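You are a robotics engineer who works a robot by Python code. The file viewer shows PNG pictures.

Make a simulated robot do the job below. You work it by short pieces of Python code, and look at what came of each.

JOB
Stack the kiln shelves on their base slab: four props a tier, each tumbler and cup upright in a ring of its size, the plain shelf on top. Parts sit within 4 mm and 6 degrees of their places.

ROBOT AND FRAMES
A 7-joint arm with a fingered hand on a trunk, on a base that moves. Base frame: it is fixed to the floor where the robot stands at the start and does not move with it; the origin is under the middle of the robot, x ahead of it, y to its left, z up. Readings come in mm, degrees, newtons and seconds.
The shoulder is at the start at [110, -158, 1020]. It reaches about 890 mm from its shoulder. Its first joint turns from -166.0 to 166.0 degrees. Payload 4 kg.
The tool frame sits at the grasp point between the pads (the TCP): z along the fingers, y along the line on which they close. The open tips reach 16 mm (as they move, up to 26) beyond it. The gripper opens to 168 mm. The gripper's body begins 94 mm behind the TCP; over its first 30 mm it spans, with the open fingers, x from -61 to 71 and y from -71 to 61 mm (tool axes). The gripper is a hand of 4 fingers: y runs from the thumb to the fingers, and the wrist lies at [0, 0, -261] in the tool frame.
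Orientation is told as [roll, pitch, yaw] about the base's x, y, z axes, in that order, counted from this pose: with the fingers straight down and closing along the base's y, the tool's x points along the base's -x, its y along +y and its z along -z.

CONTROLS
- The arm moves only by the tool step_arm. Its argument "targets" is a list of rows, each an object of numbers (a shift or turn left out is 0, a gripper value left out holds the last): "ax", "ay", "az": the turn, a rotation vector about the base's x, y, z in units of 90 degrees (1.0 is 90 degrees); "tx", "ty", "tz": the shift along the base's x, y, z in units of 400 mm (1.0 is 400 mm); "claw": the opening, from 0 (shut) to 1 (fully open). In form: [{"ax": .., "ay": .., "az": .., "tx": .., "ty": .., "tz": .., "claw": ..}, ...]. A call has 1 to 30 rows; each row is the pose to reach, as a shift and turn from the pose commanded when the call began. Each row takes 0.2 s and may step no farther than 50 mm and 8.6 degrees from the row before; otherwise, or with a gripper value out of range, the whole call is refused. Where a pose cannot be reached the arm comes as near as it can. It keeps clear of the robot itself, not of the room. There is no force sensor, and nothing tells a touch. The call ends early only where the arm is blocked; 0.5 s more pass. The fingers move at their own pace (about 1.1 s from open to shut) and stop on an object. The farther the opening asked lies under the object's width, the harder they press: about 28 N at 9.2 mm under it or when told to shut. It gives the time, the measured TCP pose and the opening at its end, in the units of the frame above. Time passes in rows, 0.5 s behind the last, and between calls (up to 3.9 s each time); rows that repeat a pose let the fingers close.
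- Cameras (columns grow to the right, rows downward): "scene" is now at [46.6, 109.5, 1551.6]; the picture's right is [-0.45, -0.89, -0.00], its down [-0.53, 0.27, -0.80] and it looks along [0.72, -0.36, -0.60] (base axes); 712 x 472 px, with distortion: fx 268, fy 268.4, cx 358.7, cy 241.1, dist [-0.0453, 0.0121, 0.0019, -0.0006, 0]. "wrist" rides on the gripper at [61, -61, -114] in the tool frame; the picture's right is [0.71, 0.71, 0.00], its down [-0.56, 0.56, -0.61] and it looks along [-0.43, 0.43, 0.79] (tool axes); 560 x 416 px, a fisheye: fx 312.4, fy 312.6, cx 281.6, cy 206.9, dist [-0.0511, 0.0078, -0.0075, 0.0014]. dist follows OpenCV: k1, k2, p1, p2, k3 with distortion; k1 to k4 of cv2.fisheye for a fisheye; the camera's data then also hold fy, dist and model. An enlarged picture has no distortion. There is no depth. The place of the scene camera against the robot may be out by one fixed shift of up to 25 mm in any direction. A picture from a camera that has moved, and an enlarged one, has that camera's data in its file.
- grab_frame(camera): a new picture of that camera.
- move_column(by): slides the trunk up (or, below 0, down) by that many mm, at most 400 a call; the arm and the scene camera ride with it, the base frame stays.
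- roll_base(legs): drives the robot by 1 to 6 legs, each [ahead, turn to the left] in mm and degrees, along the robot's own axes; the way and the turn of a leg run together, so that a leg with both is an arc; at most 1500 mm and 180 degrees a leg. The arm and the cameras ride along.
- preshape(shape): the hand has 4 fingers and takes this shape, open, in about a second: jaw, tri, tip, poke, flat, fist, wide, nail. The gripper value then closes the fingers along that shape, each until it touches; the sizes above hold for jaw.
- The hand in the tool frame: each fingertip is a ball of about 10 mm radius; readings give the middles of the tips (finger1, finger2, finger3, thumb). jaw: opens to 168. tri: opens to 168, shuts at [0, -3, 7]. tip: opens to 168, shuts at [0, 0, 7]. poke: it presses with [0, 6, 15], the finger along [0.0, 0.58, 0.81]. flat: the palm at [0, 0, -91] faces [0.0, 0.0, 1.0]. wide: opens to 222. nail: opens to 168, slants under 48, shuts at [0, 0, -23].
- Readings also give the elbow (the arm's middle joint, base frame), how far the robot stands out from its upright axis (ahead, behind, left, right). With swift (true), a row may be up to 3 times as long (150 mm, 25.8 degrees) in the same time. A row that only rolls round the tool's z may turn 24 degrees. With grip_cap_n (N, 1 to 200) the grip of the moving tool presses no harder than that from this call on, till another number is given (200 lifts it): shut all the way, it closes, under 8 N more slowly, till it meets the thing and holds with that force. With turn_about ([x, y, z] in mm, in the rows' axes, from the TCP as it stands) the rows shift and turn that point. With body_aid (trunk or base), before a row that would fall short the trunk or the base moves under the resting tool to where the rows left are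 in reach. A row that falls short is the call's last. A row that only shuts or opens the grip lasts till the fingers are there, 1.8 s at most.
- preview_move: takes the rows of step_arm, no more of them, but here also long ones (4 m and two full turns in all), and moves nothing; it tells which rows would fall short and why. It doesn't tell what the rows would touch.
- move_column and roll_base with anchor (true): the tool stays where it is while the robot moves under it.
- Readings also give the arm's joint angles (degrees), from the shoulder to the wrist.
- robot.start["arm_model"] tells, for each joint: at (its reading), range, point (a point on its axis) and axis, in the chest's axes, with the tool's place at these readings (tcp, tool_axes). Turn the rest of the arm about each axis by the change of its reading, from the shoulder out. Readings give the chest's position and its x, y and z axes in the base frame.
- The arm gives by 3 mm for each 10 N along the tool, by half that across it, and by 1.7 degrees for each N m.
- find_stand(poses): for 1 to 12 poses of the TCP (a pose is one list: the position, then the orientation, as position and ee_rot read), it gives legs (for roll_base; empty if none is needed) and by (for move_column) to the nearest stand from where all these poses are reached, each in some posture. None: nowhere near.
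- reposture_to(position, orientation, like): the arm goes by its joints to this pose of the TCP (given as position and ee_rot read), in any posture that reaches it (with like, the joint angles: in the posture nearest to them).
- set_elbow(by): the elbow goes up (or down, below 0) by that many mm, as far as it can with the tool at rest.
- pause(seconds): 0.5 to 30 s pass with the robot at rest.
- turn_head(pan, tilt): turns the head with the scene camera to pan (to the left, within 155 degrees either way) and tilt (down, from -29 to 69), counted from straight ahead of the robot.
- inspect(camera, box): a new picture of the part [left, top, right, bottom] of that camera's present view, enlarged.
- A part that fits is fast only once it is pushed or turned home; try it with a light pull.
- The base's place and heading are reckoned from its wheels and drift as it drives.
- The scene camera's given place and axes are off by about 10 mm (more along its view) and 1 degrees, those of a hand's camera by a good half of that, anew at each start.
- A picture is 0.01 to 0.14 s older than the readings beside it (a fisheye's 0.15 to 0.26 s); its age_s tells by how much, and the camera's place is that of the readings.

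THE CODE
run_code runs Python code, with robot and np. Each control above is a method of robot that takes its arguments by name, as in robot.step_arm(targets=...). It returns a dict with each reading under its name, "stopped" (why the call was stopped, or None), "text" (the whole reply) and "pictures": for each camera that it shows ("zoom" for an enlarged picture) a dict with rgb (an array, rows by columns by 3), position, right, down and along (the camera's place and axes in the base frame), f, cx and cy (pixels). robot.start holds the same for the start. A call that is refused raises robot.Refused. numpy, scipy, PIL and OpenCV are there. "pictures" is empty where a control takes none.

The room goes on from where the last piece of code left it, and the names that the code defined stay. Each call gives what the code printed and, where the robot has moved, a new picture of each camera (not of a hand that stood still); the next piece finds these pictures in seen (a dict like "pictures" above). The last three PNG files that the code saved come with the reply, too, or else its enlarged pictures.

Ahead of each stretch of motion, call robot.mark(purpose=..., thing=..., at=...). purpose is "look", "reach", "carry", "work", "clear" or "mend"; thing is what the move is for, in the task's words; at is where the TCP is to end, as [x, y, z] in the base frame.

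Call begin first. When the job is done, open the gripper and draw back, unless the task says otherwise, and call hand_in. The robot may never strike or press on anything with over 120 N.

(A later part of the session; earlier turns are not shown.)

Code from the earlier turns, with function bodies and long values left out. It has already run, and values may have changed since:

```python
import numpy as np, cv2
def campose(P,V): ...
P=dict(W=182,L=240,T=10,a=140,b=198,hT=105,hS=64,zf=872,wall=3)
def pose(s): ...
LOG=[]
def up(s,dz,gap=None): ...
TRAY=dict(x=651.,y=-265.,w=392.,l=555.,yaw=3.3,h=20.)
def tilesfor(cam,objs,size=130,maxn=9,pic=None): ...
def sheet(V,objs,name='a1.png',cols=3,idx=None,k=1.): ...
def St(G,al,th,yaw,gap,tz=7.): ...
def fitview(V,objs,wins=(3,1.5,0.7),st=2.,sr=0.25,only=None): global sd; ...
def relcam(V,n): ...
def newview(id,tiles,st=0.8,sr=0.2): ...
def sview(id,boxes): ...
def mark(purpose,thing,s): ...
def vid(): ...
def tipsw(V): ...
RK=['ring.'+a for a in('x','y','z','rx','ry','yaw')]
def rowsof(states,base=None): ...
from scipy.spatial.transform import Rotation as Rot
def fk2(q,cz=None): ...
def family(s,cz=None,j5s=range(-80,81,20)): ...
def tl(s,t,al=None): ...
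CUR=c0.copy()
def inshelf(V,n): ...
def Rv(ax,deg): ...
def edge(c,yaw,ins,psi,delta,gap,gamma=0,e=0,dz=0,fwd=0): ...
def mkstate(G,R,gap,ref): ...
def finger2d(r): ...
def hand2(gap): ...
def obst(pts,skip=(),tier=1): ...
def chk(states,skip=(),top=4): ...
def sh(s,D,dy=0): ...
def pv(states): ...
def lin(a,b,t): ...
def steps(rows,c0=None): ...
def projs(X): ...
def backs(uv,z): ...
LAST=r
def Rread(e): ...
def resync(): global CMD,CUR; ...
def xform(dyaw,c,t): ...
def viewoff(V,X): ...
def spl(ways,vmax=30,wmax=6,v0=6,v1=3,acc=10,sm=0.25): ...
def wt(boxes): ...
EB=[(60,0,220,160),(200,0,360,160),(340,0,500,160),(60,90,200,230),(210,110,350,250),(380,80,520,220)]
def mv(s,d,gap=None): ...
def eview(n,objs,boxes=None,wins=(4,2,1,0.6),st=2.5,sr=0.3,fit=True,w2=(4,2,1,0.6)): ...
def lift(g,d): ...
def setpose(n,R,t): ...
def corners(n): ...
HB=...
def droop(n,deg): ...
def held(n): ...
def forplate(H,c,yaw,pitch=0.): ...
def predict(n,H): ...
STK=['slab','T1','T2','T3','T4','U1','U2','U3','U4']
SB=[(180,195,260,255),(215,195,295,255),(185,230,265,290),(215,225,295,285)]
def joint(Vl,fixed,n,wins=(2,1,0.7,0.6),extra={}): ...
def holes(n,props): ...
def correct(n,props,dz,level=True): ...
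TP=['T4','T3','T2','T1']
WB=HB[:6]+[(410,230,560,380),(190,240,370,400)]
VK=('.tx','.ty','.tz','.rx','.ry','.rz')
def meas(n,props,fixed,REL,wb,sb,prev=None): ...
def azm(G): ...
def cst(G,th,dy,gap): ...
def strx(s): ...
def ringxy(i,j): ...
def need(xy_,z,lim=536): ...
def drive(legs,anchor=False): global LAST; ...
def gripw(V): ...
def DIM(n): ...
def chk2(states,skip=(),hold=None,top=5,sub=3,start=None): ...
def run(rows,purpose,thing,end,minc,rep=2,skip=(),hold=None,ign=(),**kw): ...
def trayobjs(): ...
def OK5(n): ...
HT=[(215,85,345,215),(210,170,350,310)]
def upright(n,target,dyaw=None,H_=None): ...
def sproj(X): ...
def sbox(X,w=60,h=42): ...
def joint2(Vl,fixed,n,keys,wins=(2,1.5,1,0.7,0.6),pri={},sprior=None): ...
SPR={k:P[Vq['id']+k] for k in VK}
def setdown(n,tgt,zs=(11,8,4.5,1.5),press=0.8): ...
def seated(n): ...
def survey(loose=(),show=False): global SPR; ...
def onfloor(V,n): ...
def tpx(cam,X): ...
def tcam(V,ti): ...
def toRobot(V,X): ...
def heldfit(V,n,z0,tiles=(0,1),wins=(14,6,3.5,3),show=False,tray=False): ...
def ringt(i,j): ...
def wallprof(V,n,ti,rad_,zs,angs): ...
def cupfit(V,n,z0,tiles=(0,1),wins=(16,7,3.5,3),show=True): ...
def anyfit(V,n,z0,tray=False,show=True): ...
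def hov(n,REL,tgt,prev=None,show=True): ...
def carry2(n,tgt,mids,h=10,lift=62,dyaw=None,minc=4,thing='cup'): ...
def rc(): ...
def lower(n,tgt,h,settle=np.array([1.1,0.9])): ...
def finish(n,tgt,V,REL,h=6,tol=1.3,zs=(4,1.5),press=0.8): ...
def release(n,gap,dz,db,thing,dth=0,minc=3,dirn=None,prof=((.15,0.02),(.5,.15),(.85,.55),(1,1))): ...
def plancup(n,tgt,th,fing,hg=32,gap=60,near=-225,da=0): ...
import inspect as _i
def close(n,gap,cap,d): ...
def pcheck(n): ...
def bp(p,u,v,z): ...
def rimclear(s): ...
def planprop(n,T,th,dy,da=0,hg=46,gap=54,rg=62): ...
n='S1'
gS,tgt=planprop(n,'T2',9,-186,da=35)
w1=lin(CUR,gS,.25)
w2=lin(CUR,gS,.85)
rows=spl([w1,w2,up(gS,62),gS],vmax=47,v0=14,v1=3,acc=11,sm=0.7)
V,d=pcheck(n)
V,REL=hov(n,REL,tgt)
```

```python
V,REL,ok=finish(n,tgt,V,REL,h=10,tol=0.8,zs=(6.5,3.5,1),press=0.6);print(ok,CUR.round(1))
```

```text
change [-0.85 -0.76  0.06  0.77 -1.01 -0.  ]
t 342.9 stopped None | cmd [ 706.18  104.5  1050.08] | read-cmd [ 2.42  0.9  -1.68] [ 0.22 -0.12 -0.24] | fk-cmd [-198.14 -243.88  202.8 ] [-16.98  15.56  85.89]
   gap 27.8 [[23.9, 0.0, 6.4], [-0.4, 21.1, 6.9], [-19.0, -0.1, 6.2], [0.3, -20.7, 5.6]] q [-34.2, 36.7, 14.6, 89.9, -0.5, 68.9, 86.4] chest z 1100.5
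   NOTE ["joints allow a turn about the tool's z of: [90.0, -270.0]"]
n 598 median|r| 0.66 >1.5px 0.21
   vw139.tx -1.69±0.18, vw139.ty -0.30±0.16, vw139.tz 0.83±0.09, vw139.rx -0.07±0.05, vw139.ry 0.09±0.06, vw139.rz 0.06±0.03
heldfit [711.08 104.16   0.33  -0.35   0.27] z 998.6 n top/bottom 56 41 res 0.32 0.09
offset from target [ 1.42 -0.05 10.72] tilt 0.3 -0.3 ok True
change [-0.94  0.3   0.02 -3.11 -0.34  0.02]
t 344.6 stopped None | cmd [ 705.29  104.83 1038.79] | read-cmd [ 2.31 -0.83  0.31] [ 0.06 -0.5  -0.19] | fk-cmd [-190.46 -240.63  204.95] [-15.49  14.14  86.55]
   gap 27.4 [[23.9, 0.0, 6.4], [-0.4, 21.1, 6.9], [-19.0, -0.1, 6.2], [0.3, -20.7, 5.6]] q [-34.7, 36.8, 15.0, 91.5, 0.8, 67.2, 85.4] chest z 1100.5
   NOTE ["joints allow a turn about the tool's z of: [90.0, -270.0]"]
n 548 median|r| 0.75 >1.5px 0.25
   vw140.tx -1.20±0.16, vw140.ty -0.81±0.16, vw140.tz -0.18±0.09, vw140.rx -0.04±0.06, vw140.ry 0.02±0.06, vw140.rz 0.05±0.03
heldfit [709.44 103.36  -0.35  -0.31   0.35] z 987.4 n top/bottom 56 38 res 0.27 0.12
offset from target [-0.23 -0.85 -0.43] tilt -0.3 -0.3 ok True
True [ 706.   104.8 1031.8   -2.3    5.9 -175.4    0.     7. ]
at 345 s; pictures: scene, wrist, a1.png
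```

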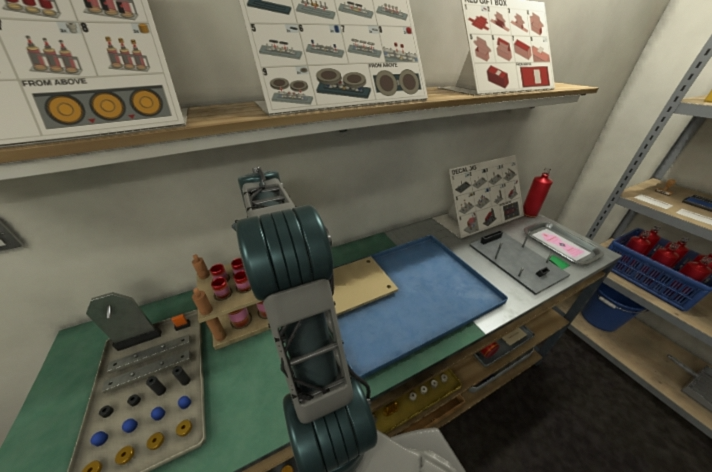

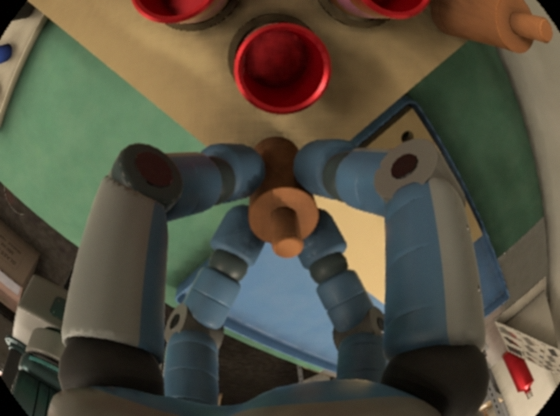

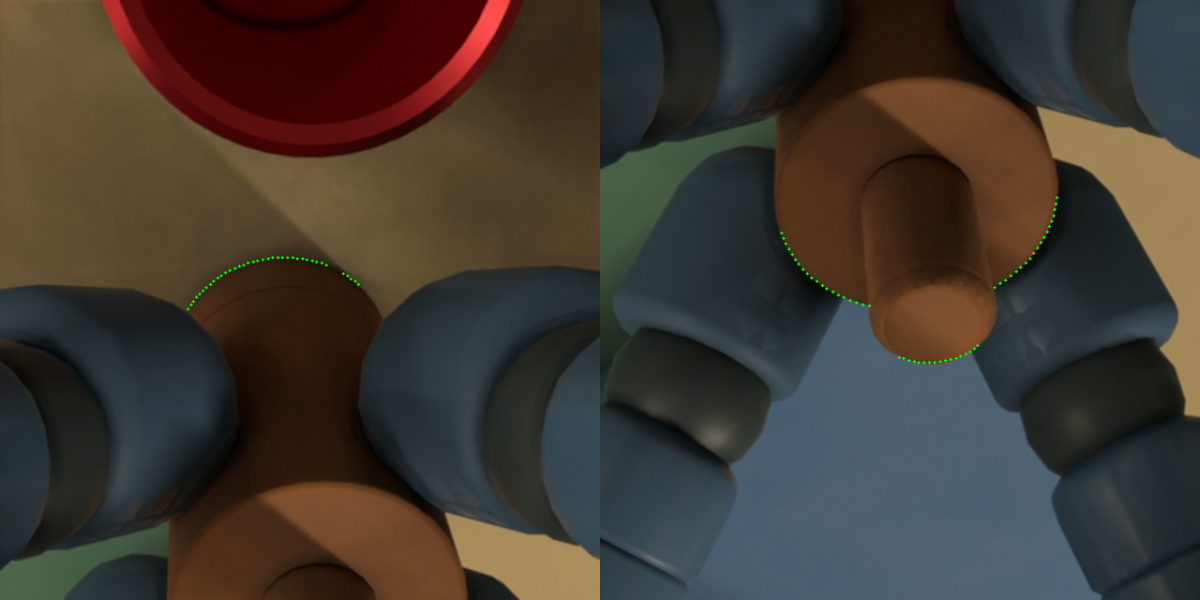

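```python
r=release(n,62,56,18,'short prop',dirn=CUR[3],minc=5,dth=3)
print(CUR.round(1))
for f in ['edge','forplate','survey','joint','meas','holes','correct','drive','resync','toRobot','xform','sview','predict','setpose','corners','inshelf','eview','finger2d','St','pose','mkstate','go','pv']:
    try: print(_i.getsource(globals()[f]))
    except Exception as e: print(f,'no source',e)
```

```text
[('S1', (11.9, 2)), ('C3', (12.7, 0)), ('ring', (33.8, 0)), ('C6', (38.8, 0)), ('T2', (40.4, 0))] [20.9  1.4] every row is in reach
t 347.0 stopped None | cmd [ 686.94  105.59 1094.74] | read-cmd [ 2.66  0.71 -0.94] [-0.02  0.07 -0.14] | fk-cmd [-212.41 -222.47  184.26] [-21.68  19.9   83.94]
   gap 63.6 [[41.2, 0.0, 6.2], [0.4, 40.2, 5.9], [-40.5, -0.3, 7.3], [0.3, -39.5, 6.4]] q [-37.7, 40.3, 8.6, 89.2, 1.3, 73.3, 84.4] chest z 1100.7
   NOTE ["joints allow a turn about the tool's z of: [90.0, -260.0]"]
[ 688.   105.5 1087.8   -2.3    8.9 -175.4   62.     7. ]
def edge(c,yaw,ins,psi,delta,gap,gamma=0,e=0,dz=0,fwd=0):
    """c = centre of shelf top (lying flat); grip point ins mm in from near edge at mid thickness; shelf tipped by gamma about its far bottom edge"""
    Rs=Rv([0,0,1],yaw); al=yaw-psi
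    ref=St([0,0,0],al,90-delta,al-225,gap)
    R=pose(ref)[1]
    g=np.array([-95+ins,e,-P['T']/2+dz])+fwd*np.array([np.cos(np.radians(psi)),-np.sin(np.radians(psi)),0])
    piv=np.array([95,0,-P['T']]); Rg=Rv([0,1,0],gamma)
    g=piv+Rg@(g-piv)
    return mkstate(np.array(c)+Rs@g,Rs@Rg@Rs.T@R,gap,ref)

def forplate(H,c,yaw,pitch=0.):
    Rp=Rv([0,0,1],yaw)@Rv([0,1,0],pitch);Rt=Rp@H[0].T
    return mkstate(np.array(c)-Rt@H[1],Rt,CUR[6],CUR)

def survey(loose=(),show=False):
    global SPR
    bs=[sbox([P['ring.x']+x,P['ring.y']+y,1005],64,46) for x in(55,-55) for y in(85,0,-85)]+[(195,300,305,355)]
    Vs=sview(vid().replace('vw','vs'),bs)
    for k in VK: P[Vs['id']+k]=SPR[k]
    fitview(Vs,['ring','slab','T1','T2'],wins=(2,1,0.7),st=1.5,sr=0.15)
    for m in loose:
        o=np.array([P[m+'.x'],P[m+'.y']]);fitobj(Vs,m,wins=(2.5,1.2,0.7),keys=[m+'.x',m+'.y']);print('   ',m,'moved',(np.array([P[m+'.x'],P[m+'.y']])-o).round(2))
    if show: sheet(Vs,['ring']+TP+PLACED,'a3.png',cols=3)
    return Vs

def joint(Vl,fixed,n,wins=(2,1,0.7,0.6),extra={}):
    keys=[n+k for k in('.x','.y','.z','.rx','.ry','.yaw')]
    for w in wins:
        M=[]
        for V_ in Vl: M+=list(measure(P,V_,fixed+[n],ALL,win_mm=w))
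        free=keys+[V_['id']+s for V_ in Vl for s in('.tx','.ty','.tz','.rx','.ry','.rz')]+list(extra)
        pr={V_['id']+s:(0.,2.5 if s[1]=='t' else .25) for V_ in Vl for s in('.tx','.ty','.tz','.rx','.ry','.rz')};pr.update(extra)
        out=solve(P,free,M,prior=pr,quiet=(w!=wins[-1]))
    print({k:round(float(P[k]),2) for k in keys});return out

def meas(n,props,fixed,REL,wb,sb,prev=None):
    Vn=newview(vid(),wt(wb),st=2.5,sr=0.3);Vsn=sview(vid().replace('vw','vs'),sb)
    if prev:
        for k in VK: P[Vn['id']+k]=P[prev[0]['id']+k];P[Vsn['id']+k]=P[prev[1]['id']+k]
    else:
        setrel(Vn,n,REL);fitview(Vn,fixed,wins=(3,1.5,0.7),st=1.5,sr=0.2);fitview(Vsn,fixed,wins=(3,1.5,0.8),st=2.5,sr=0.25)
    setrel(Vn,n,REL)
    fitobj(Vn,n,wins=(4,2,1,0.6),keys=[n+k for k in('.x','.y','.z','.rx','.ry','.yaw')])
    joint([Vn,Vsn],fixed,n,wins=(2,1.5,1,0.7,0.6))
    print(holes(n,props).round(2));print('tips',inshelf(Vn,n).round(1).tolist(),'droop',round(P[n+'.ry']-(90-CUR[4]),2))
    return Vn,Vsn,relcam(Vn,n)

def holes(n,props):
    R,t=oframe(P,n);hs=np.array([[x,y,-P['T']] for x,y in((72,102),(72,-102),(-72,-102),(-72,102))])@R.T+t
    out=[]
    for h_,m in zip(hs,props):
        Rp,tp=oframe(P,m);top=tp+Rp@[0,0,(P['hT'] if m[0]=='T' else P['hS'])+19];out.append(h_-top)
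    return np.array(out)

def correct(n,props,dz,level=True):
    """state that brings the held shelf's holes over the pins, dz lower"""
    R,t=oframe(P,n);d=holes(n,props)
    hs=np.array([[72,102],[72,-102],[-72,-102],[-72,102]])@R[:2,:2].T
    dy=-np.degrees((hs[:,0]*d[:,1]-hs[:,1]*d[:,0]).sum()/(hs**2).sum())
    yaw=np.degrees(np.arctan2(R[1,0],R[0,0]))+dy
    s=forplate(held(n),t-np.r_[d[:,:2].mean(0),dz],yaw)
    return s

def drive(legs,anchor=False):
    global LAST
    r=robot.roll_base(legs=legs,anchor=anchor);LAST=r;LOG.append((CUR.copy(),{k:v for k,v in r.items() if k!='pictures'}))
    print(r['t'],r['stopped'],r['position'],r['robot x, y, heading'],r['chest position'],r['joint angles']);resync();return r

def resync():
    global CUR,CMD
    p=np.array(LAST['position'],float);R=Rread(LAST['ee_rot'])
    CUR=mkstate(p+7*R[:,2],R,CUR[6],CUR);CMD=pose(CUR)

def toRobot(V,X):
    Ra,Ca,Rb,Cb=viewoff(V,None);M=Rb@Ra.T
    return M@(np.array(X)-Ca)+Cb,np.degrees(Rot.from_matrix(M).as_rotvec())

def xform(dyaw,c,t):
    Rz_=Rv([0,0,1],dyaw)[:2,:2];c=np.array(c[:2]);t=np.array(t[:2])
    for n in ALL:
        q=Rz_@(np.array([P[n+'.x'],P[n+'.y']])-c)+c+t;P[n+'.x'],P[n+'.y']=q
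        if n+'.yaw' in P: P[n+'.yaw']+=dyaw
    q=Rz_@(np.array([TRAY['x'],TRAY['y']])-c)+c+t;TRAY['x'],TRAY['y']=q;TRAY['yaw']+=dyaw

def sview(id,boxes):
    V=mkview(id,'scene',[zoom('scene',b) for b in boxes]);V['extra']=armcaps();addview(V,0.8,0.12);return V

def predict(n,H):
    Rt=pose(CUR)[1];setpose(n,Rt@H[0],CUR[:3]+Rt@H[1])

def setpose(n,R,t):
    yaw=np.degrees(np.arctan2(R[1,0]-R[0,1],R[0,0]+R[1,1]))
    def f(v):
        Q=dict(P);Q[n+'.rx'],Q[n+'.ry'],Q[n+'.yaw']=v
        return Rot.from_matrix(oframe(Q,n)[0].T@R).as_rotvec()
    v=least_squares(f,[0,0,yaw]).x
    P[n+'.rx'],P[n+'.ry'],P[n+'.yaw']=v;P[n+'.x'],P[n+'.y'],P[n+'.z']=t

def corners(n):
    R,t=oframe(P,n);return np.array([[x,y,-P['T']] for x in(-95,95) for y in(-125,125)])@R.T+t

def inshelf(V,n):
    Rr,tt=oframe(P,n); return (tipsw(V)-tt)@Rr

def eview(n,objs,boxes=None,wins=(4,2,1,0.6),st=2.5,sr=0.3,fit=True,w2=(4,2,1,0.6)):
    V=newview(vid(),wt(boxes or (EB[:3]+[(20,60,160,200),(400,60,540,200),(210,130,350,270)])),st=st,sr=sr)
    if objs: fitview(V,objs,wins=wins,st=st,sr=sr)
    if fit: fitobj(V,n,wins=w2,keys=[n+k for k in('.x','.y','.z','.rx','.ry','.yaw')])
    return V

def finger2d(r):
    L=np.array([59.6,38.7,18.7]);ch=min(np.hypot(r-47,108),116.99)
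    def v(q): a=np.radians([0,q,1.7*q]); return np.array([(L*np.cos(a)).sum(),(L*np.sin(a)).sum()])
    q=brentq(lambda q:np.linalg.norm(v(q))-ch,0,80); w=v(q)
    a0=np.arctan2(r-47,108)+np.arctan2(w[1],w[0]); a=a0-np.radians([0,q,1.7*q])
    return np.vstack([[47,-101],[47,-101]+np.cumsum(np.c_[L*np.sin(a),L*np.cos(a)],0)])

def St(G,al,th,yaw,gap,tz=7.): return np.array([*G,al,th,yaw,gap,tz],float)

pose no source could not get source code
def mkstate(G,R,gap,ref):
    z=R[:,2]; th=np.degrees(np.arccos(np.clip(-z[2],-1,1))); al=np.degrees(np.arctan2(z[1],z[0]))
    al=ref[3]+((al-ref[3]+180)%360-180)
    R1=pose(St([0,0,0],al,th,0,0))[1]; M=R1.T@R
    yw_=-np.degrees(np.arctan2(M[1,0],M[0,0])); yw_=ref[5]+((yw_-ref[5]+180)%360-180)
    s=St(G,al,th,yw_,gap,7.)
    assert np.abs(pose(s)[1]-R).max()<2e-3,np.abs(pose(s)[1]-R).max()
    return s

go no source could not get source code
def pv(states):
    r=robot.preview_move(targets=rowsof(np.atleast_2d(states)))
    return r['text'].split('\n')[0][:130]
at 347 s; pictures: scene, wrist
```

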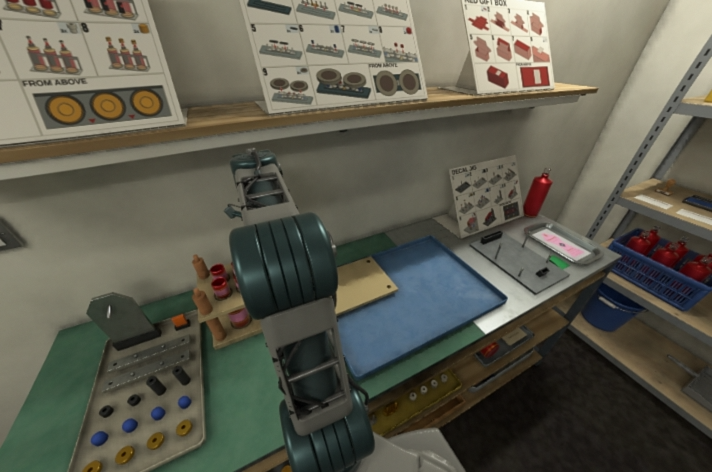

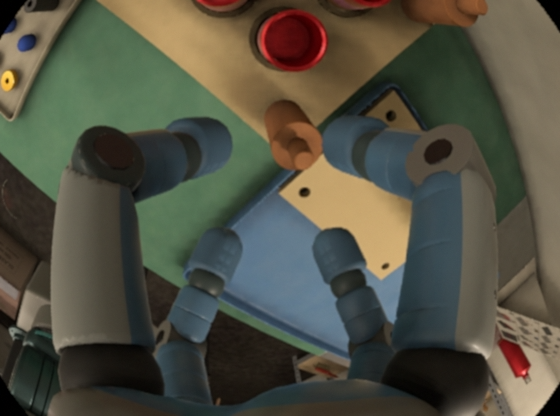

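```python
print(TRAY,{k:round(float(P[k]),2) for k in P if k.startswith('plain') or k.startswith('ring.') or k in('T','zf','hS','hT')})
print(len(LOG),LOG[-1][1].keys())
for i,(s,r) in enumerate(LOG):
    if abs(s[4])>50:
        tp=[r[k] for k in r if 'tip' in k]
        print(i,r['t'],np.round(s[:7],1),r.get('robot x, y, heading'),np.round(r['joint angles']),r.get('elbow'),r.get('opening') or r.get('gripper'))
```

```text
{'x': np.float64(650.0272773224606), 'y': np.float64(-270.16818985782726), 'w': 392.0, 'l': 555.0, 'yaw': 3.07, 'h': 20.0} {'T': 11.65, 'hT': 105.16, 'hS': 60.38, 'zf': 855.48, 'ring.h': 3.99, 'ring.x': 776.84, 'ring.y': 209.71, 'ring.z': 987.85, 'ring.yaw': 3.21, 'plain.x': 733.2, 'plain.y': -116.77, 'plain.z': 880.84, 'plain.yaw': 3.23, 'ring.rx': 0.0, 'ring.ry': 0.0}
151 dict_keys(['stopped', 'text', 't', 'position', 'ee_rot', 'finger_gap', 'shape', 'fingertips', 'joint angles', 'elbow', "joints allow a turn about the tool's z of", 'trunk travel left (down, up)', 'robot x, y, heading', 'stands out', 'chest position', 'chest axes', 'head pan, tilt'])
74 164.9 [ 577.2  -94.5  893.1    3.    65.  -222.    40. ] [-196.1, -11.1, 2.7] [ 51. -53.  47. 109.   2. -41. 137.] [186.8, -116.1, 1253.7] None
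75 166.3 [ 616.8  -94.   888.1    3.    65.  -222.    40. ] [-196.1, -11.1, 2.7] [ 48. -48.  52.  99.   0. -36. 135.] [205.1, -117.5, 1233.6] None
76 167.5 [ 616.8  -94.   888.1    3.    65.  -222.     0. ] [-196.1, -11.1, 2.7] [ 48. -49.  52. 100.   1. -38. 136.] [205.8, -118.8, 1235.9] None
77 170.8 [ 625.4  -93.5  934.     3.    81.  -222.     0. ] [-196.1, -11.1, 2.7] [ 51. -54.  55.  99.   3. -55. 138.] [205.4, -113.0, 1219.1] None
78 172.8 [ 632.8  -93.2  951.8    3.    87.  -222.     0. ] [-196.1, -11.1, 2.7] [ 50. -53.  57.  98.   4. -62. 139.] [211.9, -113.9, 1210.3] None
79 176.1 [ 663.6  -84.9 1034.6    3.3  101.2 -221.6    0. ] [-196.1, -11.1, 2.7] [ 48. -51.  58.  90.   4. -69. 138.] [220.3, -110.9, 1207.4] None
80 180.1 [ 709.6  206.3 1011.3    3.1  101.5 -221.7    0. ] [-196.1, -11.1, 2.7] [-36.  22.  71.  70.  26. -59. 155.] [243.7, 165.2, 1151.8] None
81 181.4 [ 710.4  205.6 1003.4    3.   101.4 -221.9    0. ] [-196.1, -11.1, 2.7] [-36.  22.  72.  68.  26. -60. 155.] [239.3, 162.6, 1144.6] None
82 183.2 [ 710.8  205.1  992.4    2.9  101.3 -222.1    0. ] [-196.1, -11.1, 2.7] [-36.  22.  75.  66.  27. -60. 156.] [244.7, 165.9, 1136.5] None
83 184.5 [ 711.   204.8  981.4    2.9  101.3 -222.1    0. ] [-196.1, -11.1, 2.7] [-36.  22.  77.  64.  27. -60. 156.] [246.3, 166.8, 1122.9] None
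84 186.0 [ 711.   204.8  980.     2.9  101.3 -222.1   28. ] [-196.1, -11.1, 2.7] [-36.  22.  77.  64.  27. -60. 156.] [245.5, 163.1, 1119.9] None
85 186.7 [ 711.   204.8  979.5    2.9  101.3 -222.1   31.5] [-196.1, -11.1, 2.7] [-36.  22.  77.  64.  27. -60. 156.] [245.5, 163.1, 1119.9] None
86 187.6 [ 711.   204.8  982.     2.9  101.3 -222.1   31.5] [-196.1, -11.1, 2.7] [-36.  22.  77.  64.  27. -60. 156.] [245.8, 165.6, 1124.4] None
87 189.0 [ 711.   204.8  985.     2.9  101.3 -222.1   36. ] [-196.1, -11.1, 2.7] [-36.  22.  76.  65.  26. -60. 156.] [245.8, 165.4, 1127.5] None
88 189.8 [ 705.   204.5  984.3    2.9  101.3 -222.1   36. ] [-196.1, -11.1, 2.7] [-37.  23.  76.  66.  27. -61. 156.] [243.8, 166.1, 1128.9] None
89 191.1 [ 649.1  201.5  985.3    2.9  101.3 -222.1   50. ] [-196.1, -11.1, 2.7] [-51.  40.  71.  79.  28. -68. 159.] [212.4, 181.0, 1148.7] None
at 347 s; pictures: none, as the robot has not moved
```

```python
for i in list(range(66,94)):
    s,r=LOG[i]
    print(i,r['t'],np.round(s[:7],1),r['robot x, y, heading'],np.round(r['joint angles']),r['finger_gap'],r['shape'],r['chest position'])
    print('      ',r['fingertips'])
print(LAST['stands out'],LAST['trunk travel left (down, up)'],LAST['robot x, y, heading'],LAST['joint angles'],LAST['elbow'])
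for g in (0,20,30,40,50,60,80,100): print(g,finger2d(g/2+10).round(1).tolist())
```

```text
66 140.0 [ 686.2 -173.7  882.6   93.4    7.   -86.6    0. ] [99.4, 0.5, 3.3] [ 43. -24.  32.  98. -11.  52. -12.] 168.1 tip [103.5, 3.7, 1099.9]
       [[110.6, -0.7, -2.5], [0.2, 105.3, 1.3], [-114.0, -0.7, -5.4], [0.2, -100.0, 2.8]]
67 141.1 [ 686.2 -173.7  890.6   93.4    7.   -86.6    0. ] [99.4, 0.5, 3.3] [ 44. -24.  29.  98. -12.  53. -11.] 162.3 tip [100.5, 3.7, 1100.3]
       [[100.3, 0.3, 3.7], [-0.2, 74.1, 12.5], [-106.7, 0.0, 0.3], [-0.2, -84.3, 8.6]]
68 142.0 [ 686.2 -173.7  890.6   93.4    7.   -86.6    0. ] [99.7, 0.5, 3.3] [ 43. -24.  31.  98. -11.  53. -11.] 220.5 wide [102.7, 1.9, 1099.7]
       [[121.8, 0.1, -10.9], [0.1, 118.1, -7.9], [-120.8, -0.1, -11.0], [-0.3, -118.1, -8.8]]
69 143.8 [681.5 -93.8 889.1  93.4   7.  -86.6 168. ] [99.5, 0.5, 3.3] [ 40. -30.  27. 105. -10.  49.  -2.] 221.0 wide [103.7, 1.2, 1099.9]
       [[121.3, 0.4, -10.2], [0.2, 122.2, -11.1], [-120.8, -0.1, -11.0], [0.5, -121.3, -11.3]]
70 145.2 [681.9 -99.8 934.1  93.5   3.  -86.6 168. ] [99.5, 0.5, 3.3] [ 38. -31.  21. 102.  -6.  57.  -3.] 221.1 wide [103.5, 1.5, 1099.9]
       [[121.3, 0.4, -10.2], [0.2, 122.2, -11.1], [-120.8, -0.1, -11.0], [0.5, -121.3, -11.3]]
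71 146.1 [681.9 -99.8 934.1  93.5   3.  -86.6 168. ] [99.5, 0.5, 3.3] [ 38. -31.  21. 103.  -6.  57.  -3.] 167.9 jaw [103.6, 1.6, 1099.9]
       [[93.5, -0.3, 6.8], [0.6, 94.8, 5.3], [-93.4, -0.1, 6.1], [-0.1, -94.1, 7.4]]
72 150.3 [ 650.   -88.   965.     3.1   45.  -221.9   40. ] [99.5, 0.5, 3.3] [ 62. -72.  -4. 148.   7.  -8. 143.] 38.8 jaw [103.4, 1.5, 1100.1]
       [[29.0, 0.3, 7.4], [-0.1, 28.8, 7.4], [-29.1, -0.1, 7.1], [0.2, -29.9, 7.8]]
73 163.1 [ 650.   -88.   965.     3.1   45.  -221.9   40. ] [-196.2, -11.1, 2.7] [ 40. -38.  42.  79.  -1.  14. 134.] 38.8 jaw [-198.1, -16.4, 1099.8]
       [[29.0, 0.3, 7.4], [-0.1, 28.8, 7.4], [-29.1, -0.1, 7.1], [0.2, -29.9, 7.8]]
74 164.9 [ 577.2  -94.5  893.1    3.    65.  -222.    40. ] [-196.1, -11.1, 2.7] [ 51. -53.  47. 109.   2. -41. 137.] 38.8 jaw [-198.2, -16.3, 1099.8]
       [[29.0, 0.3, 7.4], [-0.1, 28.8, 7.4], [-29.1, -0.1, 7.1], [0.2, -29.9, 7.8]]
75 166.3 [ 616.8  -94.   888.1    3.    65.  -222.    40. ] [-196.1, -11.1, 2.7] [ 48. -48.  52.  99.   0. -36. 135.] 38.8 jaw [-198.2, -16.5, 1099.8]
       [[29.0, 0.3, 7.4], [-0.1, 28.8, 7.4], [-29.1, -0.1, 7.1], [0.2, -29.9, 7.8]]
76 167.5 [ 616.8  -94.   888.1    3.    65.  -222.     0. ] [-196.1, -11.1, 2.7] [ 48. -49.  52. 100.   1. -38. 136.] 24.0 jaw [-198.5, -16.3, 1099.8]
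       [[19.1, 0.0, 4.4], [0.5, 22.0, 6.5], [-22.4, -0.4, 5.6], [0.3, -19.3, 6.3]]
77 170.8 [ 625.4  -93.5  934.     3.    81.  -222.     0. ] [-196.1, -11.1, 2.7] [ 51. -54.  55.  99.   3. -55. 138.] 24.0 jaw [-198.0, -15.6, 1100.3]
       [[14.7, 0.2, 4.5], [-0.7, 18.2, 2.8], [-17.8, 0.0, 4.0], [0.3, -15.3, 5.3]]
78 172.8 [ 632.8  -93.2  951.8    3.    87.  -222.     0. ] [-196.1, -11.1, 2.7] [ 50. -53.  57.  98.   4. -62. 139.] 24.0 jaw [-197.7, -15.6, 1100.3]
       [[15.7, -0.5, 5.1], [-0.7, 18.2, 2.8], [-17.8, 0.0, 4.0], [0.7, -16.0, 5.2]]
79 176.1 [ 663.6  -84.9 1034.6    3.3  101.2 -221.6    0. ] [-196.1, -11.1, 2.7] [ 48. -51.  58.  90.   4. -69. 138.] 24.0 jaw [-197.7, -15.6, 1100.3]
       [[15.7, -0.5, 5.1], [-0.5, 18.9, 2.8], [-17.8, 0.0, 4.0], [0.7, -16.0, 5.2]]
80 180.1 [ 709.6  206.3 1011.3    3.1  101.5 -221.7    0. ] [-196.1, -11.1, 2.7] [-36.  22.  71.  70.  26. -59. 155.] 23.9 jaw [-197.1, -14.5, 1099.2]
       [[15.7, -0.5, 5.1], [-0.3, 19.2, 4.3], [-18.7, -0.1, 4.2], [-0.5, -14.0, 5.3]]
81 181.4 [ 710.4  205.6 1003.4    3.   101.4 -221.9    0. ] [-196.1, -11.1, 2.7] [-36.  22.  72.  68.  26. -60. 155.] 23.9 jaw [-197.1, -14.5, 1099.2]
       [[15.5, 0.3, 4.2], [-0.3, 19.2, 4.3], [-18.7, -0.1, 4.2], [-0.5, -14.0, 5.3]]
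82 183.2 [ 710.8  205.1  992.4    2.9  101.3 -222.1    0. ] [-196.1, -11.1, 2.7] [-36.  22.  75.  66.  27. -60. 156.] 24.0 jaw [-197.1, -14.5, 1099.2]
       [[15.5, 0.3, 4.2], [-0.3, 19.2, 4.3], [-18.7, -0.1, 4.2], [0.8, -14.7, 3.9]]
83 184.5 [ 711.   204.8  981.4    2.9  101.3 -222.1    0. ] [-196.1, -11.1, 2.7] [-36.  22.  77.  64.  27. -60. 156.] 23.9 jaw [-197.3, -14.5, 1099.3]
       [[15.5, 0.3, 4.2], [-0.3, 19.2, 4.3], [-18.7, -0.1, 4.2], [0.8, -14.7, 3.9]]
84 186.0 [ 711.   204.8  980.     2.9  101.3 -222.1   28. ] [-196.1, -11.1, 2.7] [-36.  22.  77.  64.  27. -60. 156.] 27.1 jaw [-200.0, -14.1, 1099.6]
       [[18.4, -0.4, 5.2], [0.2, 20.6, 4.0], [-21.1, -0.2, 5.0], [0.5, -19.2, 4.9]]
85 186.7 [ 711.   204.8  979.5    2.9  101.3 -222.1   31.5] [-196.1, -11.1, 2.7] [-36.  22.  77.  64.  27. -60. 156.] 32.0 jaw [-199.8, -14.0, 1099.6]
       [[18.8, 0.8, 4.0], [-0.2, 21.5, 4.3], [-22.7, -0.4, 4.3], [0.3, -18.7, 4.2]]
86 187.6 [ 711.   204.8  982.     2.9  101.3 -222.1   31.5] [-196.1, -11.1, 2.7] [-36.  22.  77.  64.  27. -60. 156.] 32.8 jaw [-199.7, -14.0, 1099.6]
       [[18.8, 0.8, 4.0], [0.5, 22.3, 4.2], [-23.5, -0.2, 5.2], [0.3, -18.7, 4.2]]
87 189.0 [ 711.   204.8  985.     2.9  101.3 -222.1   36. ] [-196.1, -11.1, 2.7] [-36.  22.  76.  65.  26. -60. 156.] 36.4 jaw [-199.3, -14.5, 1099.6]
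       [[20.8, -0.4, 4.2], [-0.1, 25.4, 3.7], [-25.3, -0.1, 4.0], [0.0, -19.8, 3.9]]
88 189.8 [ 705.   204.5  984.3    2.9  101.3 -222.1   36. ] [-196.1, -11.1, 2.7] [-37.  23.  76.  66.  27. -61. 156.] 35.1 jaw [-199.2, -14.6, 1099.7]
       [[20.8, -0.4, 4.2], [-0.1, 25.4, 3.7], [-24.8, -0.3, 4.7], [0.0, -19.8, 3.9]]
89 191.1 [ 649.1  201.5  985.3    2.9  101.3 -222.1   50. ] [-196.1, -11.1, 2.7] [-51.  40.  71.  79.  28. -68. 159.] 50.7 jaw [-199.0, -14.8, 1101.3]
       [[33.3, 0.1, 7.1], [-0.3, 34.2, 6.1], [-35.0, -0.6, 5.3], [-0.4, -33.9, 6.4]]
90 195.3 [ 529.7 -359.4  981.5  -27.8   21.  -252.8   50. ] [-196.1, -11.1, 2.7] [ 12.  24.  46.  56.  -4.  57. 133.] 50.8 jaw [-199.1, -15.0, 1101.2]
       [[33.3, 0.1, 7.1], [-0.3, 34.2, 6.1], [-35.0, -0.6, 5.3], [-0.4, -33.9, 6.4]]
91 197.4 [ 529.7 -359.4  981.5  -27.8   21.  -252.8   50. ] [98.6, 2.5, 2.6] [ 12.  24.  46.  56.  -4.  57. 133.] 50.8 jaw [98.8, -0.0, 1101.4]
       [[33.3, 0.1, 7.1], [-0.3, 34.2, 6.1], [-35.0, -0.6, 5.3], [-0.4, -33.9, 6.4]]
92 199.1 [ 821.6 -346.9  901.5  -27.8   21.  -252.8   54. ] [98.2, 2.5, 2.6] [ 11.  27.  51.  63.  -4.  45. 131.] 54.8 jaw [99.2, -0.1, 1101.4]
       [[35.7, 0.5, 6.9], [-0.4, 36.5, 7.0], [-37.2, 0.0, 6.4], [0.2, -37.3, 6.9]]
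93 201.4 [ 821.6 -346.9  901.5  -27.8   21.  -252.8    0. ] [98.2, 2.5, 2.6] [ 11.  27.  51.  63.  -4.  45. 131.] 26.6 jaw [99.0, 0.1, 1101.4]
       [[21.7, -0.4, 6.9], [0.5, 22.4, 7.1], [-22.2, 0.3, 5.7], [-0.3, -21.8, 7.1]]
[673.0, 258.0, 267.0, 267.0] [-585.0, 5.0] [98.3, 2.5, 2.6] [-37.7, 40.3, 8.6, 89.2, 1.3, 73.3, 84.4] [357.3, 109.6, 1353.8]
0 [[47.0, -101.0], [39.4, -41.9], [22.1, -7.3], [10.0, 7.0]]
20 [[47.0, -101.0], [49.4, -41.5], [33.0, -6.4], [20.0, 7.0]]
30 [[47.0, -101.0], [53.6, -41.8], [38.1, -6.3], [25.0, 7.0]]
40 [[47.0, -101.0], [57.4, -42.3], [43.0, -6.4], [30.0, 7.0]]
50 [[47.0, -101.0], [60.9, -43.0], [47.8, -6.6], [35.0, 7.0]]
60 [[47.0, -101.0], [64.1, -43.9], [52.4, -7.0], [40.0, 7.0]]
80 [[47.0, -101.0], [69.5, -45.8], [61.2, -8.0], [50.0, 7.0]]
100 [[47.0, -101.0], [73.7, -47.7], [69.3, -9.2], [60.0, 7.0]]
at 347 s; pictures: none, as the robot has not moved
```

```python
print({k:round(float(v),2) for k,v in P.items() if '.' not in k})
Rr=Rv([0,0,1],P['ring.yaw'])[:2,:2]
for m in ('S4','S2','S1','S3','T4','T3','T2','T1'):
    print(m,((np.array([P[m+'.x'],P[m+'.y']])-[P['ring.x'],P['ring.y']])@Rr).round(2),round(P.get(m+'.z',0),1),P.get(m+'.rx'),P.get(m+'.ry'))
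h=np.radians(2.6);bk=mv(CUR,np.array([-300*np.cos(h),-300*np.sin(h),0]))
print(chk2([lin(CUR,bk,t) for t in np.linspace(.02,1,30)]))
print(EB,WB,SB,HB,HT,STK,TP,RK,SPR)
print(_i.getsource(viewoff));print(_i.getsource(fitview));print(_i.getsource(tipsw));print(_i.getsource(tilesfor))
```

```text
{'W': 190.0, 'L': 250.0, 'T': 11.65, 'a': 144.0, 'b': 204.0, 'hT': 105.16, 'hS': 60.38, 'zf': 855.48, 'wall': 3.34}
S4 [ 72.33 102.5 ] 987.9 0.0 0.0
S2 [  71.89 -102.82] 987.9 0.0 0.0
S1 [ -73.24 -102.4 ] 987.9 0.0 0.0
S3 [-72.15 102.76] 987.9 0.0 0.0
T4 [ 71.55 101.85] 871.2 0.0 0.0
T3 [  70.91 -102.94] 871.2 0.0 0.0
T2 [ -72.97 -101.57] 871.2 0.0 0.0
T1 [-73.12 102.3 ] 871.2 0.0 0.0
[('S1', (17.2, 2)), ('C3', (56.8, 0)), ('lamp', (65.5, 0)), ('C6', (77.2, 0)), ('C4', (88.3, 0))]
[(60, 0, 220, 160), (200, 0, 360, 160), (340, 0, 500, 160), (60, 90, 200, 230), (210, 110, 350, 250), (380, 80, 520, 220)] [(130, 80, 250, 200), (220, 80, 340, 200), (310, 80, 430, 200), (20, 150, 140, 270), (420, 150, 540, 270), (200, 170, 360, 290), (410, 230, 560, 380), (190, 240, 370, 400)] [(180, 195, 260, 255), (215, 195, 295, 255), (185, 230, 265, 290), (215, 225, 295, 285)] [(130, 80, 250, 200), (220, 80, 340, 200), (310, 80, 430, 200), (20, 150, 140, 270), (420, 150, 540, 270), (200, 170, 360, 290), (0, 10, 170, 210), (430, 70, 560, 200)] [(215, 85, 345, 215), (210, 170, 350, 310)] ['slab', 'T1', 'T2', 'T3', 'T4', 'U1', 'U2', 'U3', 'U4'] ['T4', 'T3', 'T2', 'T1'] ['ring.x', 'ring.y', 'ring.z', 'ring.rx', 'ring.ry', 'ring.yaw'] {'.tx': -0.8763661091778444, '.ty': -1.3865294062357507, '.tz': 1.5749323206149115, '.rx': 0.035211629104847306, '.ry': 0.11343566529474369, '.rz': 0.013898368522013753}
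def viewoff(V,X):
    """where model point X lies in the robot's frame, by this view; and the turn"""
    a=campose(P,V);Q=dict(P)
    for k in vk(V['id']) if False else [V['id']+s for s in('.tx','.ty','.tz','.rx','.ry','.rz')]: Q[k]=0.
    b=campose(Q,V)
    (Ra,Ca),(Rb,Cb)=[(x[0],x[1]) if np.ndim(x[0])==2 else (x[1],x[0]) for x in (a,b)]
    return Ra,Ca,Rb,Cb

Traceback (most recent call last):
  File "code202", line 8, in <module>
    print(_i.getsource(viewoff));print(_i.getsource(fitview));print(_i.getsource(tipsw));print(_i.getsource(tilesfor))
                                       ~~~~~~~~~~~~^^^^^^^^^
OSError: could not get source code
at 347 s; pictures: none, as the robot has not moved
```

```python
mark('reach','plain shelf',bk)
r=drive([[-300,0]])
print(CUR.round(1))
```

```text
349.0 None [392.1, 93.5, 1093.6] [-200.3, -14.0, 2.6] [-197.8, -12.5, 1101.0] [-37.6, 40.2, 8.7, 89.1, 1.4, 73.3, 84.3]
[ 393.2   93.4 1086.7   -2.8    8.9 -175.7   62.     7. ]
at 349 s; pictures: scene, wrist
```

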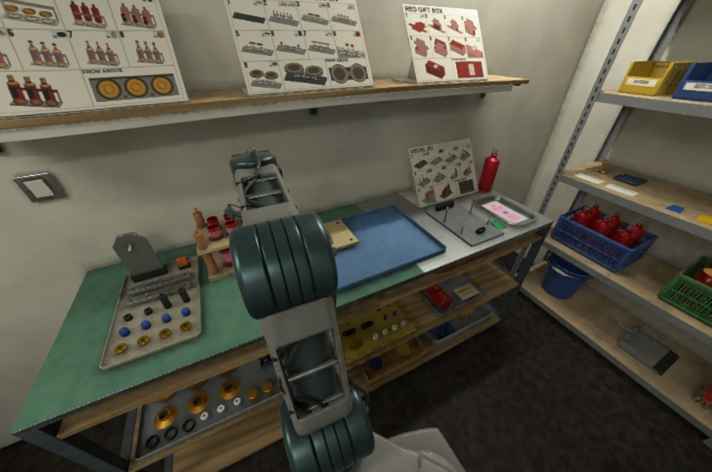

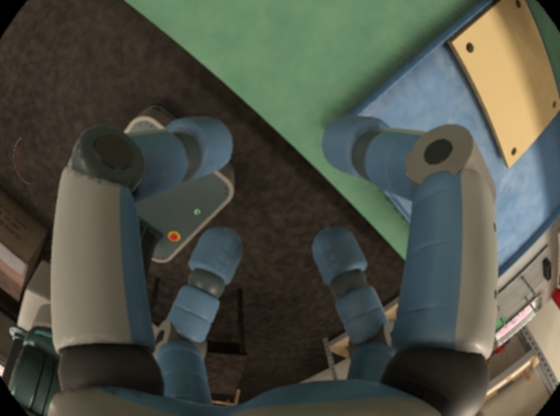

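```python
V=newview(vid(),wt([(430,0,560,110),(440,70,560,190)]),st=8,sr=0.6)
fitview(V,['plain'],wins=(12,6,3,1.5,0.8),st=8,sr=0.5)
c=np.array([P['plain.x'],P['plain.y'],P['plain.z']]);X,rv=toRobot(V,c);print((X-c).round(1),rv.round(2))
Vs=sview(vid().replace('vw','vs'),[(185,200,250,245),(190,235,255,282),(315,205,375,260)])
for k in VK: P[Vs['id']+k]=SPR[k]
fitview(Vs,['plain','ring','slab','T1','S3','S4','C2','C5'],wins=(10,5,3,1.5,0.8),st=8,sr=0.4)
for nm in('plain','ring'):
    c=np.array([P[nm+'.x'],P[nm+'.y'],P[nm+'.z']]);X,rv=toRobot(Vs,c);print(nm,(X-c).round(1),rv.round(2))
sheet(V,['plain'],'a1.png',cols=2);sheet(Vs,['plain','ring','slab','T1','S3','S4','C2','C5'],'a2.png',cols=3)
```

```text
n 371 median|r| 0.12 >1.5px 0.07
   vw141.tx -3.72±0.49, vw141.ty -1.88±0.73, vw141.tz 0.60±1.29, vw141.rx -0.04±0.09, vw141.ry -0.16±0.11, vw141.rz 0.07±0.07
[ 2.5  1.7 -1.6] [ 0.04  0.16 -0.07]
Traceback (most recent call last):
  File "code204", line 6, in <module>
    fitview(Vs,['plain','ring','slab','T1','S3','S4','C2','C5'],wins=(10,5,3,1.5,0.8),st=8,sr=0.4)
    ~~~~~~~^^^^^^^^^^^^^^^^^^^^^^^^^^^^^^^^^^^^^^^^^^^^^^^^^^^^^^^^^^^^^^^^^^^^^^^^^^^^^^^^^^^^^^^
TypeError: 'numpy.ndarray' object is not callable
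at 349 s; pictures: 1402_zoom.png, 1403_zoom.png, 1404_zoom.png
```

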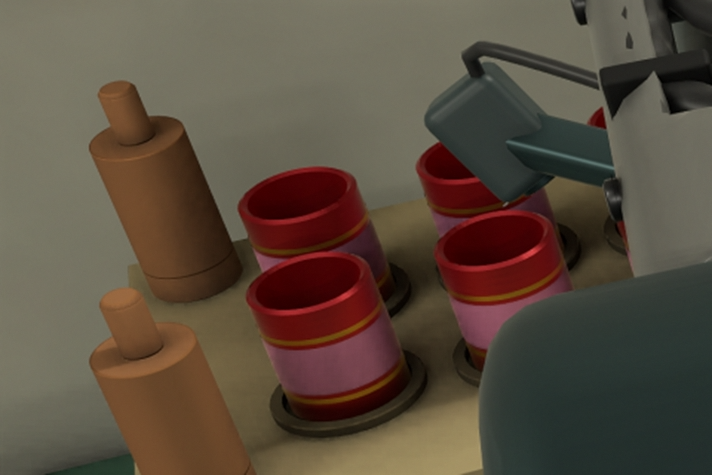

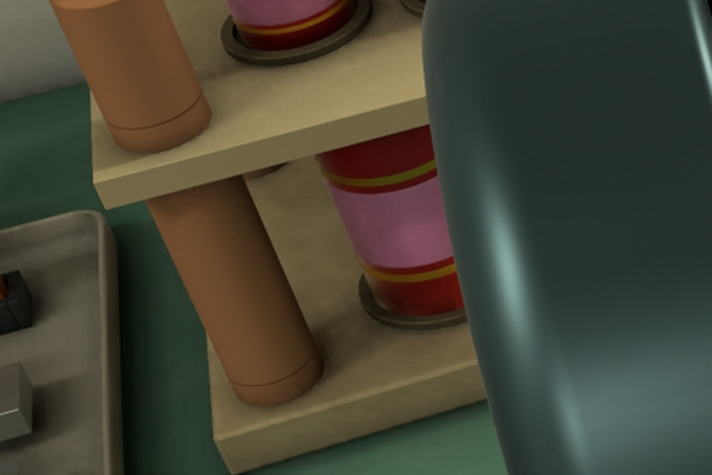

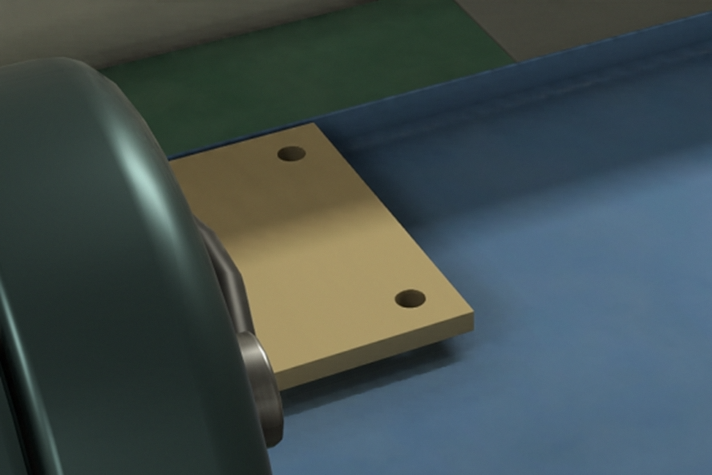

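```python
import dis,types,gc
fs=[o for o in gc.get_objects() if isinstance(o,types.FunctionType) and o.__name__ in('rv','X','c')and o.__globals__ is globals()]
print(fs)
def uses(co,nm): return nm in co.co_names or any(uses(k,nm) for k in co.co_consts if isinstance(k,types.CodeType))
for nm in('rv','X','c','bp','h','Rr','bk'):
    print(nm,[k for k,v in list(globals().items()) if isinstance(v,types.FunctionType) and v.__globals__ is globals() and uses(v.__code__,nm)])
dis.dis(campose)
```

```text
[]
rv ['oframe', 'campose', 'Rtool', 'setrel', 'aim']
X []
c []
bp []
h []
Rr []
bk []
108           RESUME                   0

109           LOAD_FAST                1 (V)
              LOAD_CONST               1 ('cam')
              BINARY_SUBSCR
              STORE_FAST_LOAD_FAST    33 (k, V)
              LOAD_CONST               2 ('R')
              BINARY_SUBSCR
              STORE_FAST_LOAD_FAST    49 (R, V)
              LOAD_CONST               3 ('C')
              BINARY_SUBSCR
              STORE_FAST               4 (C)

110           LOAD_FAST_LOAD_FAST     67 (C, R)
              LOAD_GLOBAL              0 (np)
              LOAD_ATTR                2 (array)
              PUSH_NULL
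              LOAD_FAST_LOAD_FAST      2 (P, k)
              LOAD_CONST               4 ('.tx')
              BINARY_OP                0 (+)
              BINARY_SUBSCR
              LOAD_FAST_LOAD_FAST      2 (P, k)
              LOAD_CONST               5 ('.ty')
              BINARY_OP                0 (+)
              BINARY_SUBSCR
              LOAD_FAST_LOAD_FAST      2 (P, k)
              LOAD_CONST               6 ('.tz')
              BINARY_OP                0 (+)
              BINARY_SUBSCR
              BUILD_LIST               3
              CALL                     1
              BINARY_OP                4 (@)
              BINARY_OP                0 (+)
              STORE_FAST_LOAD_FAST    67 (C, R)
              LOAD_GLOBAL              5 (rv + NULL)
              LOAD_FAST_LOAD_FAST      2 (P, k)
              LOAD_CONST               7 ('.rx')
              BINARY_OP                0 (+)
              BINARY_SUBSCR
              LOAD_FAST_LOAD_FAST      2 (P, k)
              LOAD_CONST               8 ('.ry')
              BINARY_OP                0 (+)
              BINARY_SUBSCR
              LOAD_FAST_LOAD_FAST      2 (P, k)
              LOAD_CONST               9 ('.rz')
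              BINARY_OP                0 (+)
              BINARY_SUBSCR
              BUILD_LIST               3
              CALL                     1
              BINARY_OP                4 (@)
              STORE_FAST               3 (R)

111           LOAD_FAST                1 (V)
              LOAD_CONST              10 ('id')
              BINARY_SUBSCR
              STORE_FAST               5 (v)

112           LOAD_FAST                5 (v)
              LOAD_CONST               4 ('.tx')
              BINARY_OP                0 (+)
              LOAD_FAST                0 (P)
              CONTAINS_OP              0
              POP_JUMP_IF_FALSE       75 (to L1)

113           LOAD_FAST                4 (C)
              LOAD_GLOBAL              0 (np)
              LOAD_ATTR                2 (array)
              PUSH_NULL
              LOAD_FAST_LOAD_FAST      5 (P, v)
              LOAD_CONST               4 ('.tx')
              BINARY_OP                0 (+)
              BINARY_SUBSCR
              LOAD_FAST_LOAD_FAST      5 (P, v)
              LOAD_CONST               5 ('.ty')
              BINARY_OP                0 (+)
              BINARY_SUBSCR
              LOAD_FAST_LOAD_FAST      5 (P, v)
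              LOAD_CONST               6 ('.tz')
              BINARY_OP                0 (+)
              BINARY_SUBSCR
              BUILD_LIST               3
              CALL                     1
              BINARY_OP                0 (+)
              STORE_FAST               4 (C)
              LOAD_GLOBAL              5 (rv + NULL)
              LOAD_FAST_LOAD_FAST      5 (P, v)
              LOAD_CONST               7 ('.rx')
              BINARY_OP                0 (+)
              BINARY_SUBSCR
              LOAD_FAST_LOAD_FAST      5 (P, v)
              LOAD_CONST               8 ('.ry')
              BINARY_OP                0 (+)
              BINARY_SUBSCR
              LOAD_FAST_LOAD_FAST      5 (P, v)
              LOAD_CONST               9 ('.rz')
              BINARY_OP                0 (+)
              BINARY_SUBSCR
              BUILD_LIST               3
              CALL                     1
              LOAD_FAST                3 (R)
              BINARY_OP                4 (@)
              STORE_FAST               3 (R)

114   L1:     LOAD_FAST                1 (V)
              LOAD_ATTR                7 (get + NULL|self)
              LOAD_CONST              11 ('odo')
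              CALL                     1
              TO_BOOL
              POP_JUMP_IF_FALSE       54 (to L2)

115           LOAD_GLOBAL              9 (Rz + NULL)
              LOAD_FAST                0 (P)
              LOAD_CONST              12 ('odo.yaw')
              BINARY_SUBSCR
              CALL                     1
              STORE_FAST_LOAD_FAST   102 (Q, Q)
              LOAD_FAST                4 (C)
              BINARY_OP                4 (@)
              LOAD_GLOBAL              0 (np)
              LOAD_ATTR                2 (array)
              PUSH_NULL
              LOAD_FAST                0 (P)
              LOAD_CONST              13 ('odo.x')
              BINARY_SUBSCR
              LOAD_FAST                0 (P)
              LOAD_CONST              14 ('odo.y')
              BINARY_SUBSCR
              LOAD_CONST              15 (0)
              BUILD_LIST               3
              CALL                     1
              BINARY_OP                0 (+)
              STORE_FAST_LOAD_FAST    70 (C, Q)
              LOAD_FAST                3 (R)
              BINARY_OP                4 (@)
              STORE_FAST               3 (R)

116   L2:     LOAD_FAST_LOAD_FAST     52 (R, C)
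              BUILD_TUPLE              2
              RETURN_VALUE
at 349 s; pictures: none, as the robot has not moved
```

```python
def rv(v): return Rot.from_rotvec(np.radians(np.array(v,float))).as_matrix()
print({k:round(float(P[k]),2) for k in P if k.startswith('wrist') or k.startswith('scene')})
c=np.array([P['plain.x'],P['plain.y'],P['plain.z']]);X_,r_=toRobot(V,c);print('same as before?',(X_-c).round(1),r_.round(2))
fitview(Vs,['plain','ring','slab','T1','S3','S4','C2','C5'],wins=(10,5,3,1.5,0.8),st=8,sr=0.4)
for nm in('plain','ring'):
    c=np.array([P[nm+'.x'],P[nm+'.y'],P[nm+'.z']]);X_,r_=toRobot(Vs,c);print(nm,(X_-c).round(1),r_.round(2))
sheet(V,['plain'],'a1.png',cols=2);sheet(Vs,['plain','ring','slab','T1','S3','S4','C2','C5'],'a2.png',cols=3)
```

```text
{'scene.tx': -7.89, 'scene.ty': 13.18, 'scene.tz': -4.5, 'scene.rx': -0.24, 'scene.ry': -0.18, 'scene.rz': 0.16, 'wrist.tx': 2.38, 'wrist.ty': -3.88, 'wrist.tz': 0.34, 'wrist.rx': -0.02, 'wrist.ry': -0.0, 'wrist.rz': -0.13}
same as before? [ 2.5  1.7 -1.6] [ 0.04  0.16 -0.07]
n 808 median|r| 0.28 >1.5px 0.11
   vs142.tx -1.15±0.58, vs142.ty -3.75±0.97, vs142.tz 2.09±0.86, vs142.rx 0.04±0.03, vs142.ry 0.07±0.05, vs142.rz 0.16±0.04
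plain [ 1.3  0.7 -0.9] [-0.04 -0.07 -0.16]
ring [ 2.1  0.7 -1.1] [-0.04 -0.07 -0.16]
at 349 s; pictures: a1.png
```

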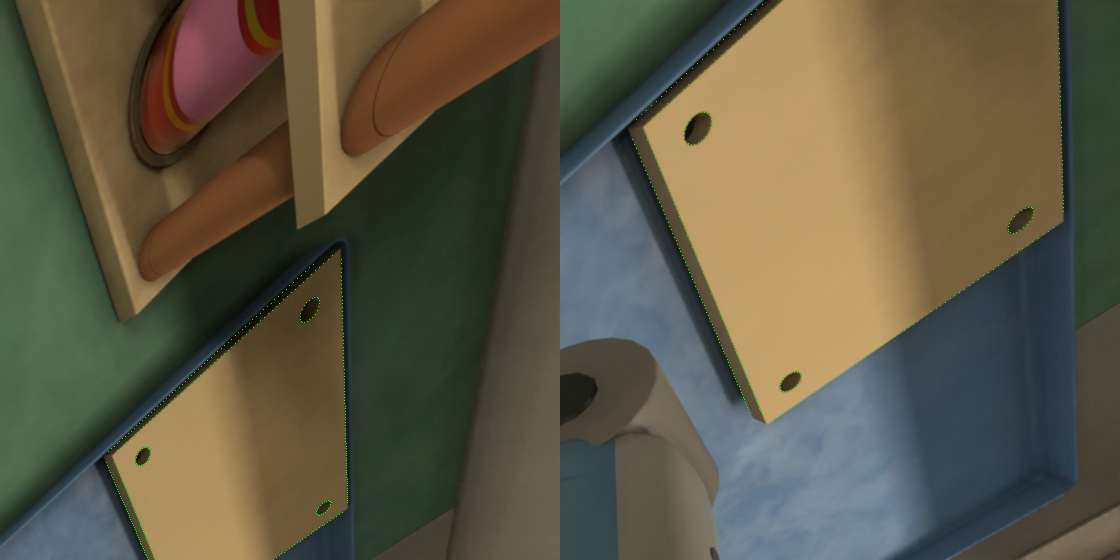

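```python
xform(-0.1,[750,40],[2.0,1.0])
n='plain';P['plain.rx']=0.;P['plain.ry']=0.
E0=dict(c=np.array([P['plain.x'],P['plain.y']]),yaw=P['plain.yaw'])
def hk(dl,bx,bz,gap=42,e=0.):
    y=E0['yaw'];u=np.array([np.cos(np.radians(y)),np.sin(np.radians(y))]);w=np.array([-u[1],u[0]]);k=(gap/2+9.3)/2**.5;d_=np.radians(dl)
    g=E0['c']+u*(-95+bx+k*np.sin(d_))+w*e
    return St([g[0],g[1],bz+k*np.cos(d_)],y,90-dl,y-225,gap)
def tipsS(s):
    p,R=pose(s);r_=s[6]/2+9.3;T_=np.array([[r_,0,7],[0,r_,7],[-r_,0,7],[0,-r_,7]])@R.T+p
    q=(T_[:,:2]-E0['c'])@Rv([0,0,1],E0['yaw'])[:2,:2];return np.c_[q[:,0]+95,q[:,1],T_[:,2]]
pre_=hk(47,-32,870);print(pre_.round(1));print(tipsS(pre_).round(1))
w1=lin(CUR,pre_,.65);w1[:3]=[545,-85,985]
w2=mv(pre_,np.array([-16,-1,24]))
rows=spl([w1,w2,pre_],vmax=45,v0=12,v1=3,acc=10,sm=0.7)
print(len(rows),steps(rows),chk2(rows),pv(rows))
r=robot.preview_move(targets=rowsof(rows));print(r['text'][:900])
for s in (hk(47,-5,865),hk(30,0,876),hk(12,4,895),hk(12,34,895)): print(chk2([s],start=s,skip=('plain',),top=2),pv(np.array([pre_,s])))
```

```text
[ 623.8 -121.8  884.6    3.1   43.  -221.9   42.     7. ]
[[ -0.7 -21.4 899.2]
 [-32.  -21.4 870. ]
 [-32.   21.4 870. ]
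 [ -0.7  21.4 899.2]]
14 (np.float64(39.07839154203084), np.float64(5.768651268196311)) [('floor', (4.5, 13)), ('plain', (9.0, 13)), ('ring', (165.5, 13)), ('slab', (174.5, 13)), ('T2', (179.6, 13))] every row is in reach
every row is in reach
fingertips at the last pose, as now bent (base frame): [[645.0, -150.0, 905.0], [603.0, -152.0, 866.0], [600.0, -95.0, 866.0], [641.0, -93.0, 905.0]]
[('floor', (-0.5, 0)), ('ring', (155.8, 0))] every row is in reach
[('floor', (8.3, 0)), ('ring', (161.0, 0))] every row is in reach
[('floor', (16.5, 0)), ('ring', (169.2, 0))] every row is in reach
[('floor', (16.5, 0)), ('ring', (155.9, 0))] every row is in reach
at 349 s; pictures: scene, wrist
```

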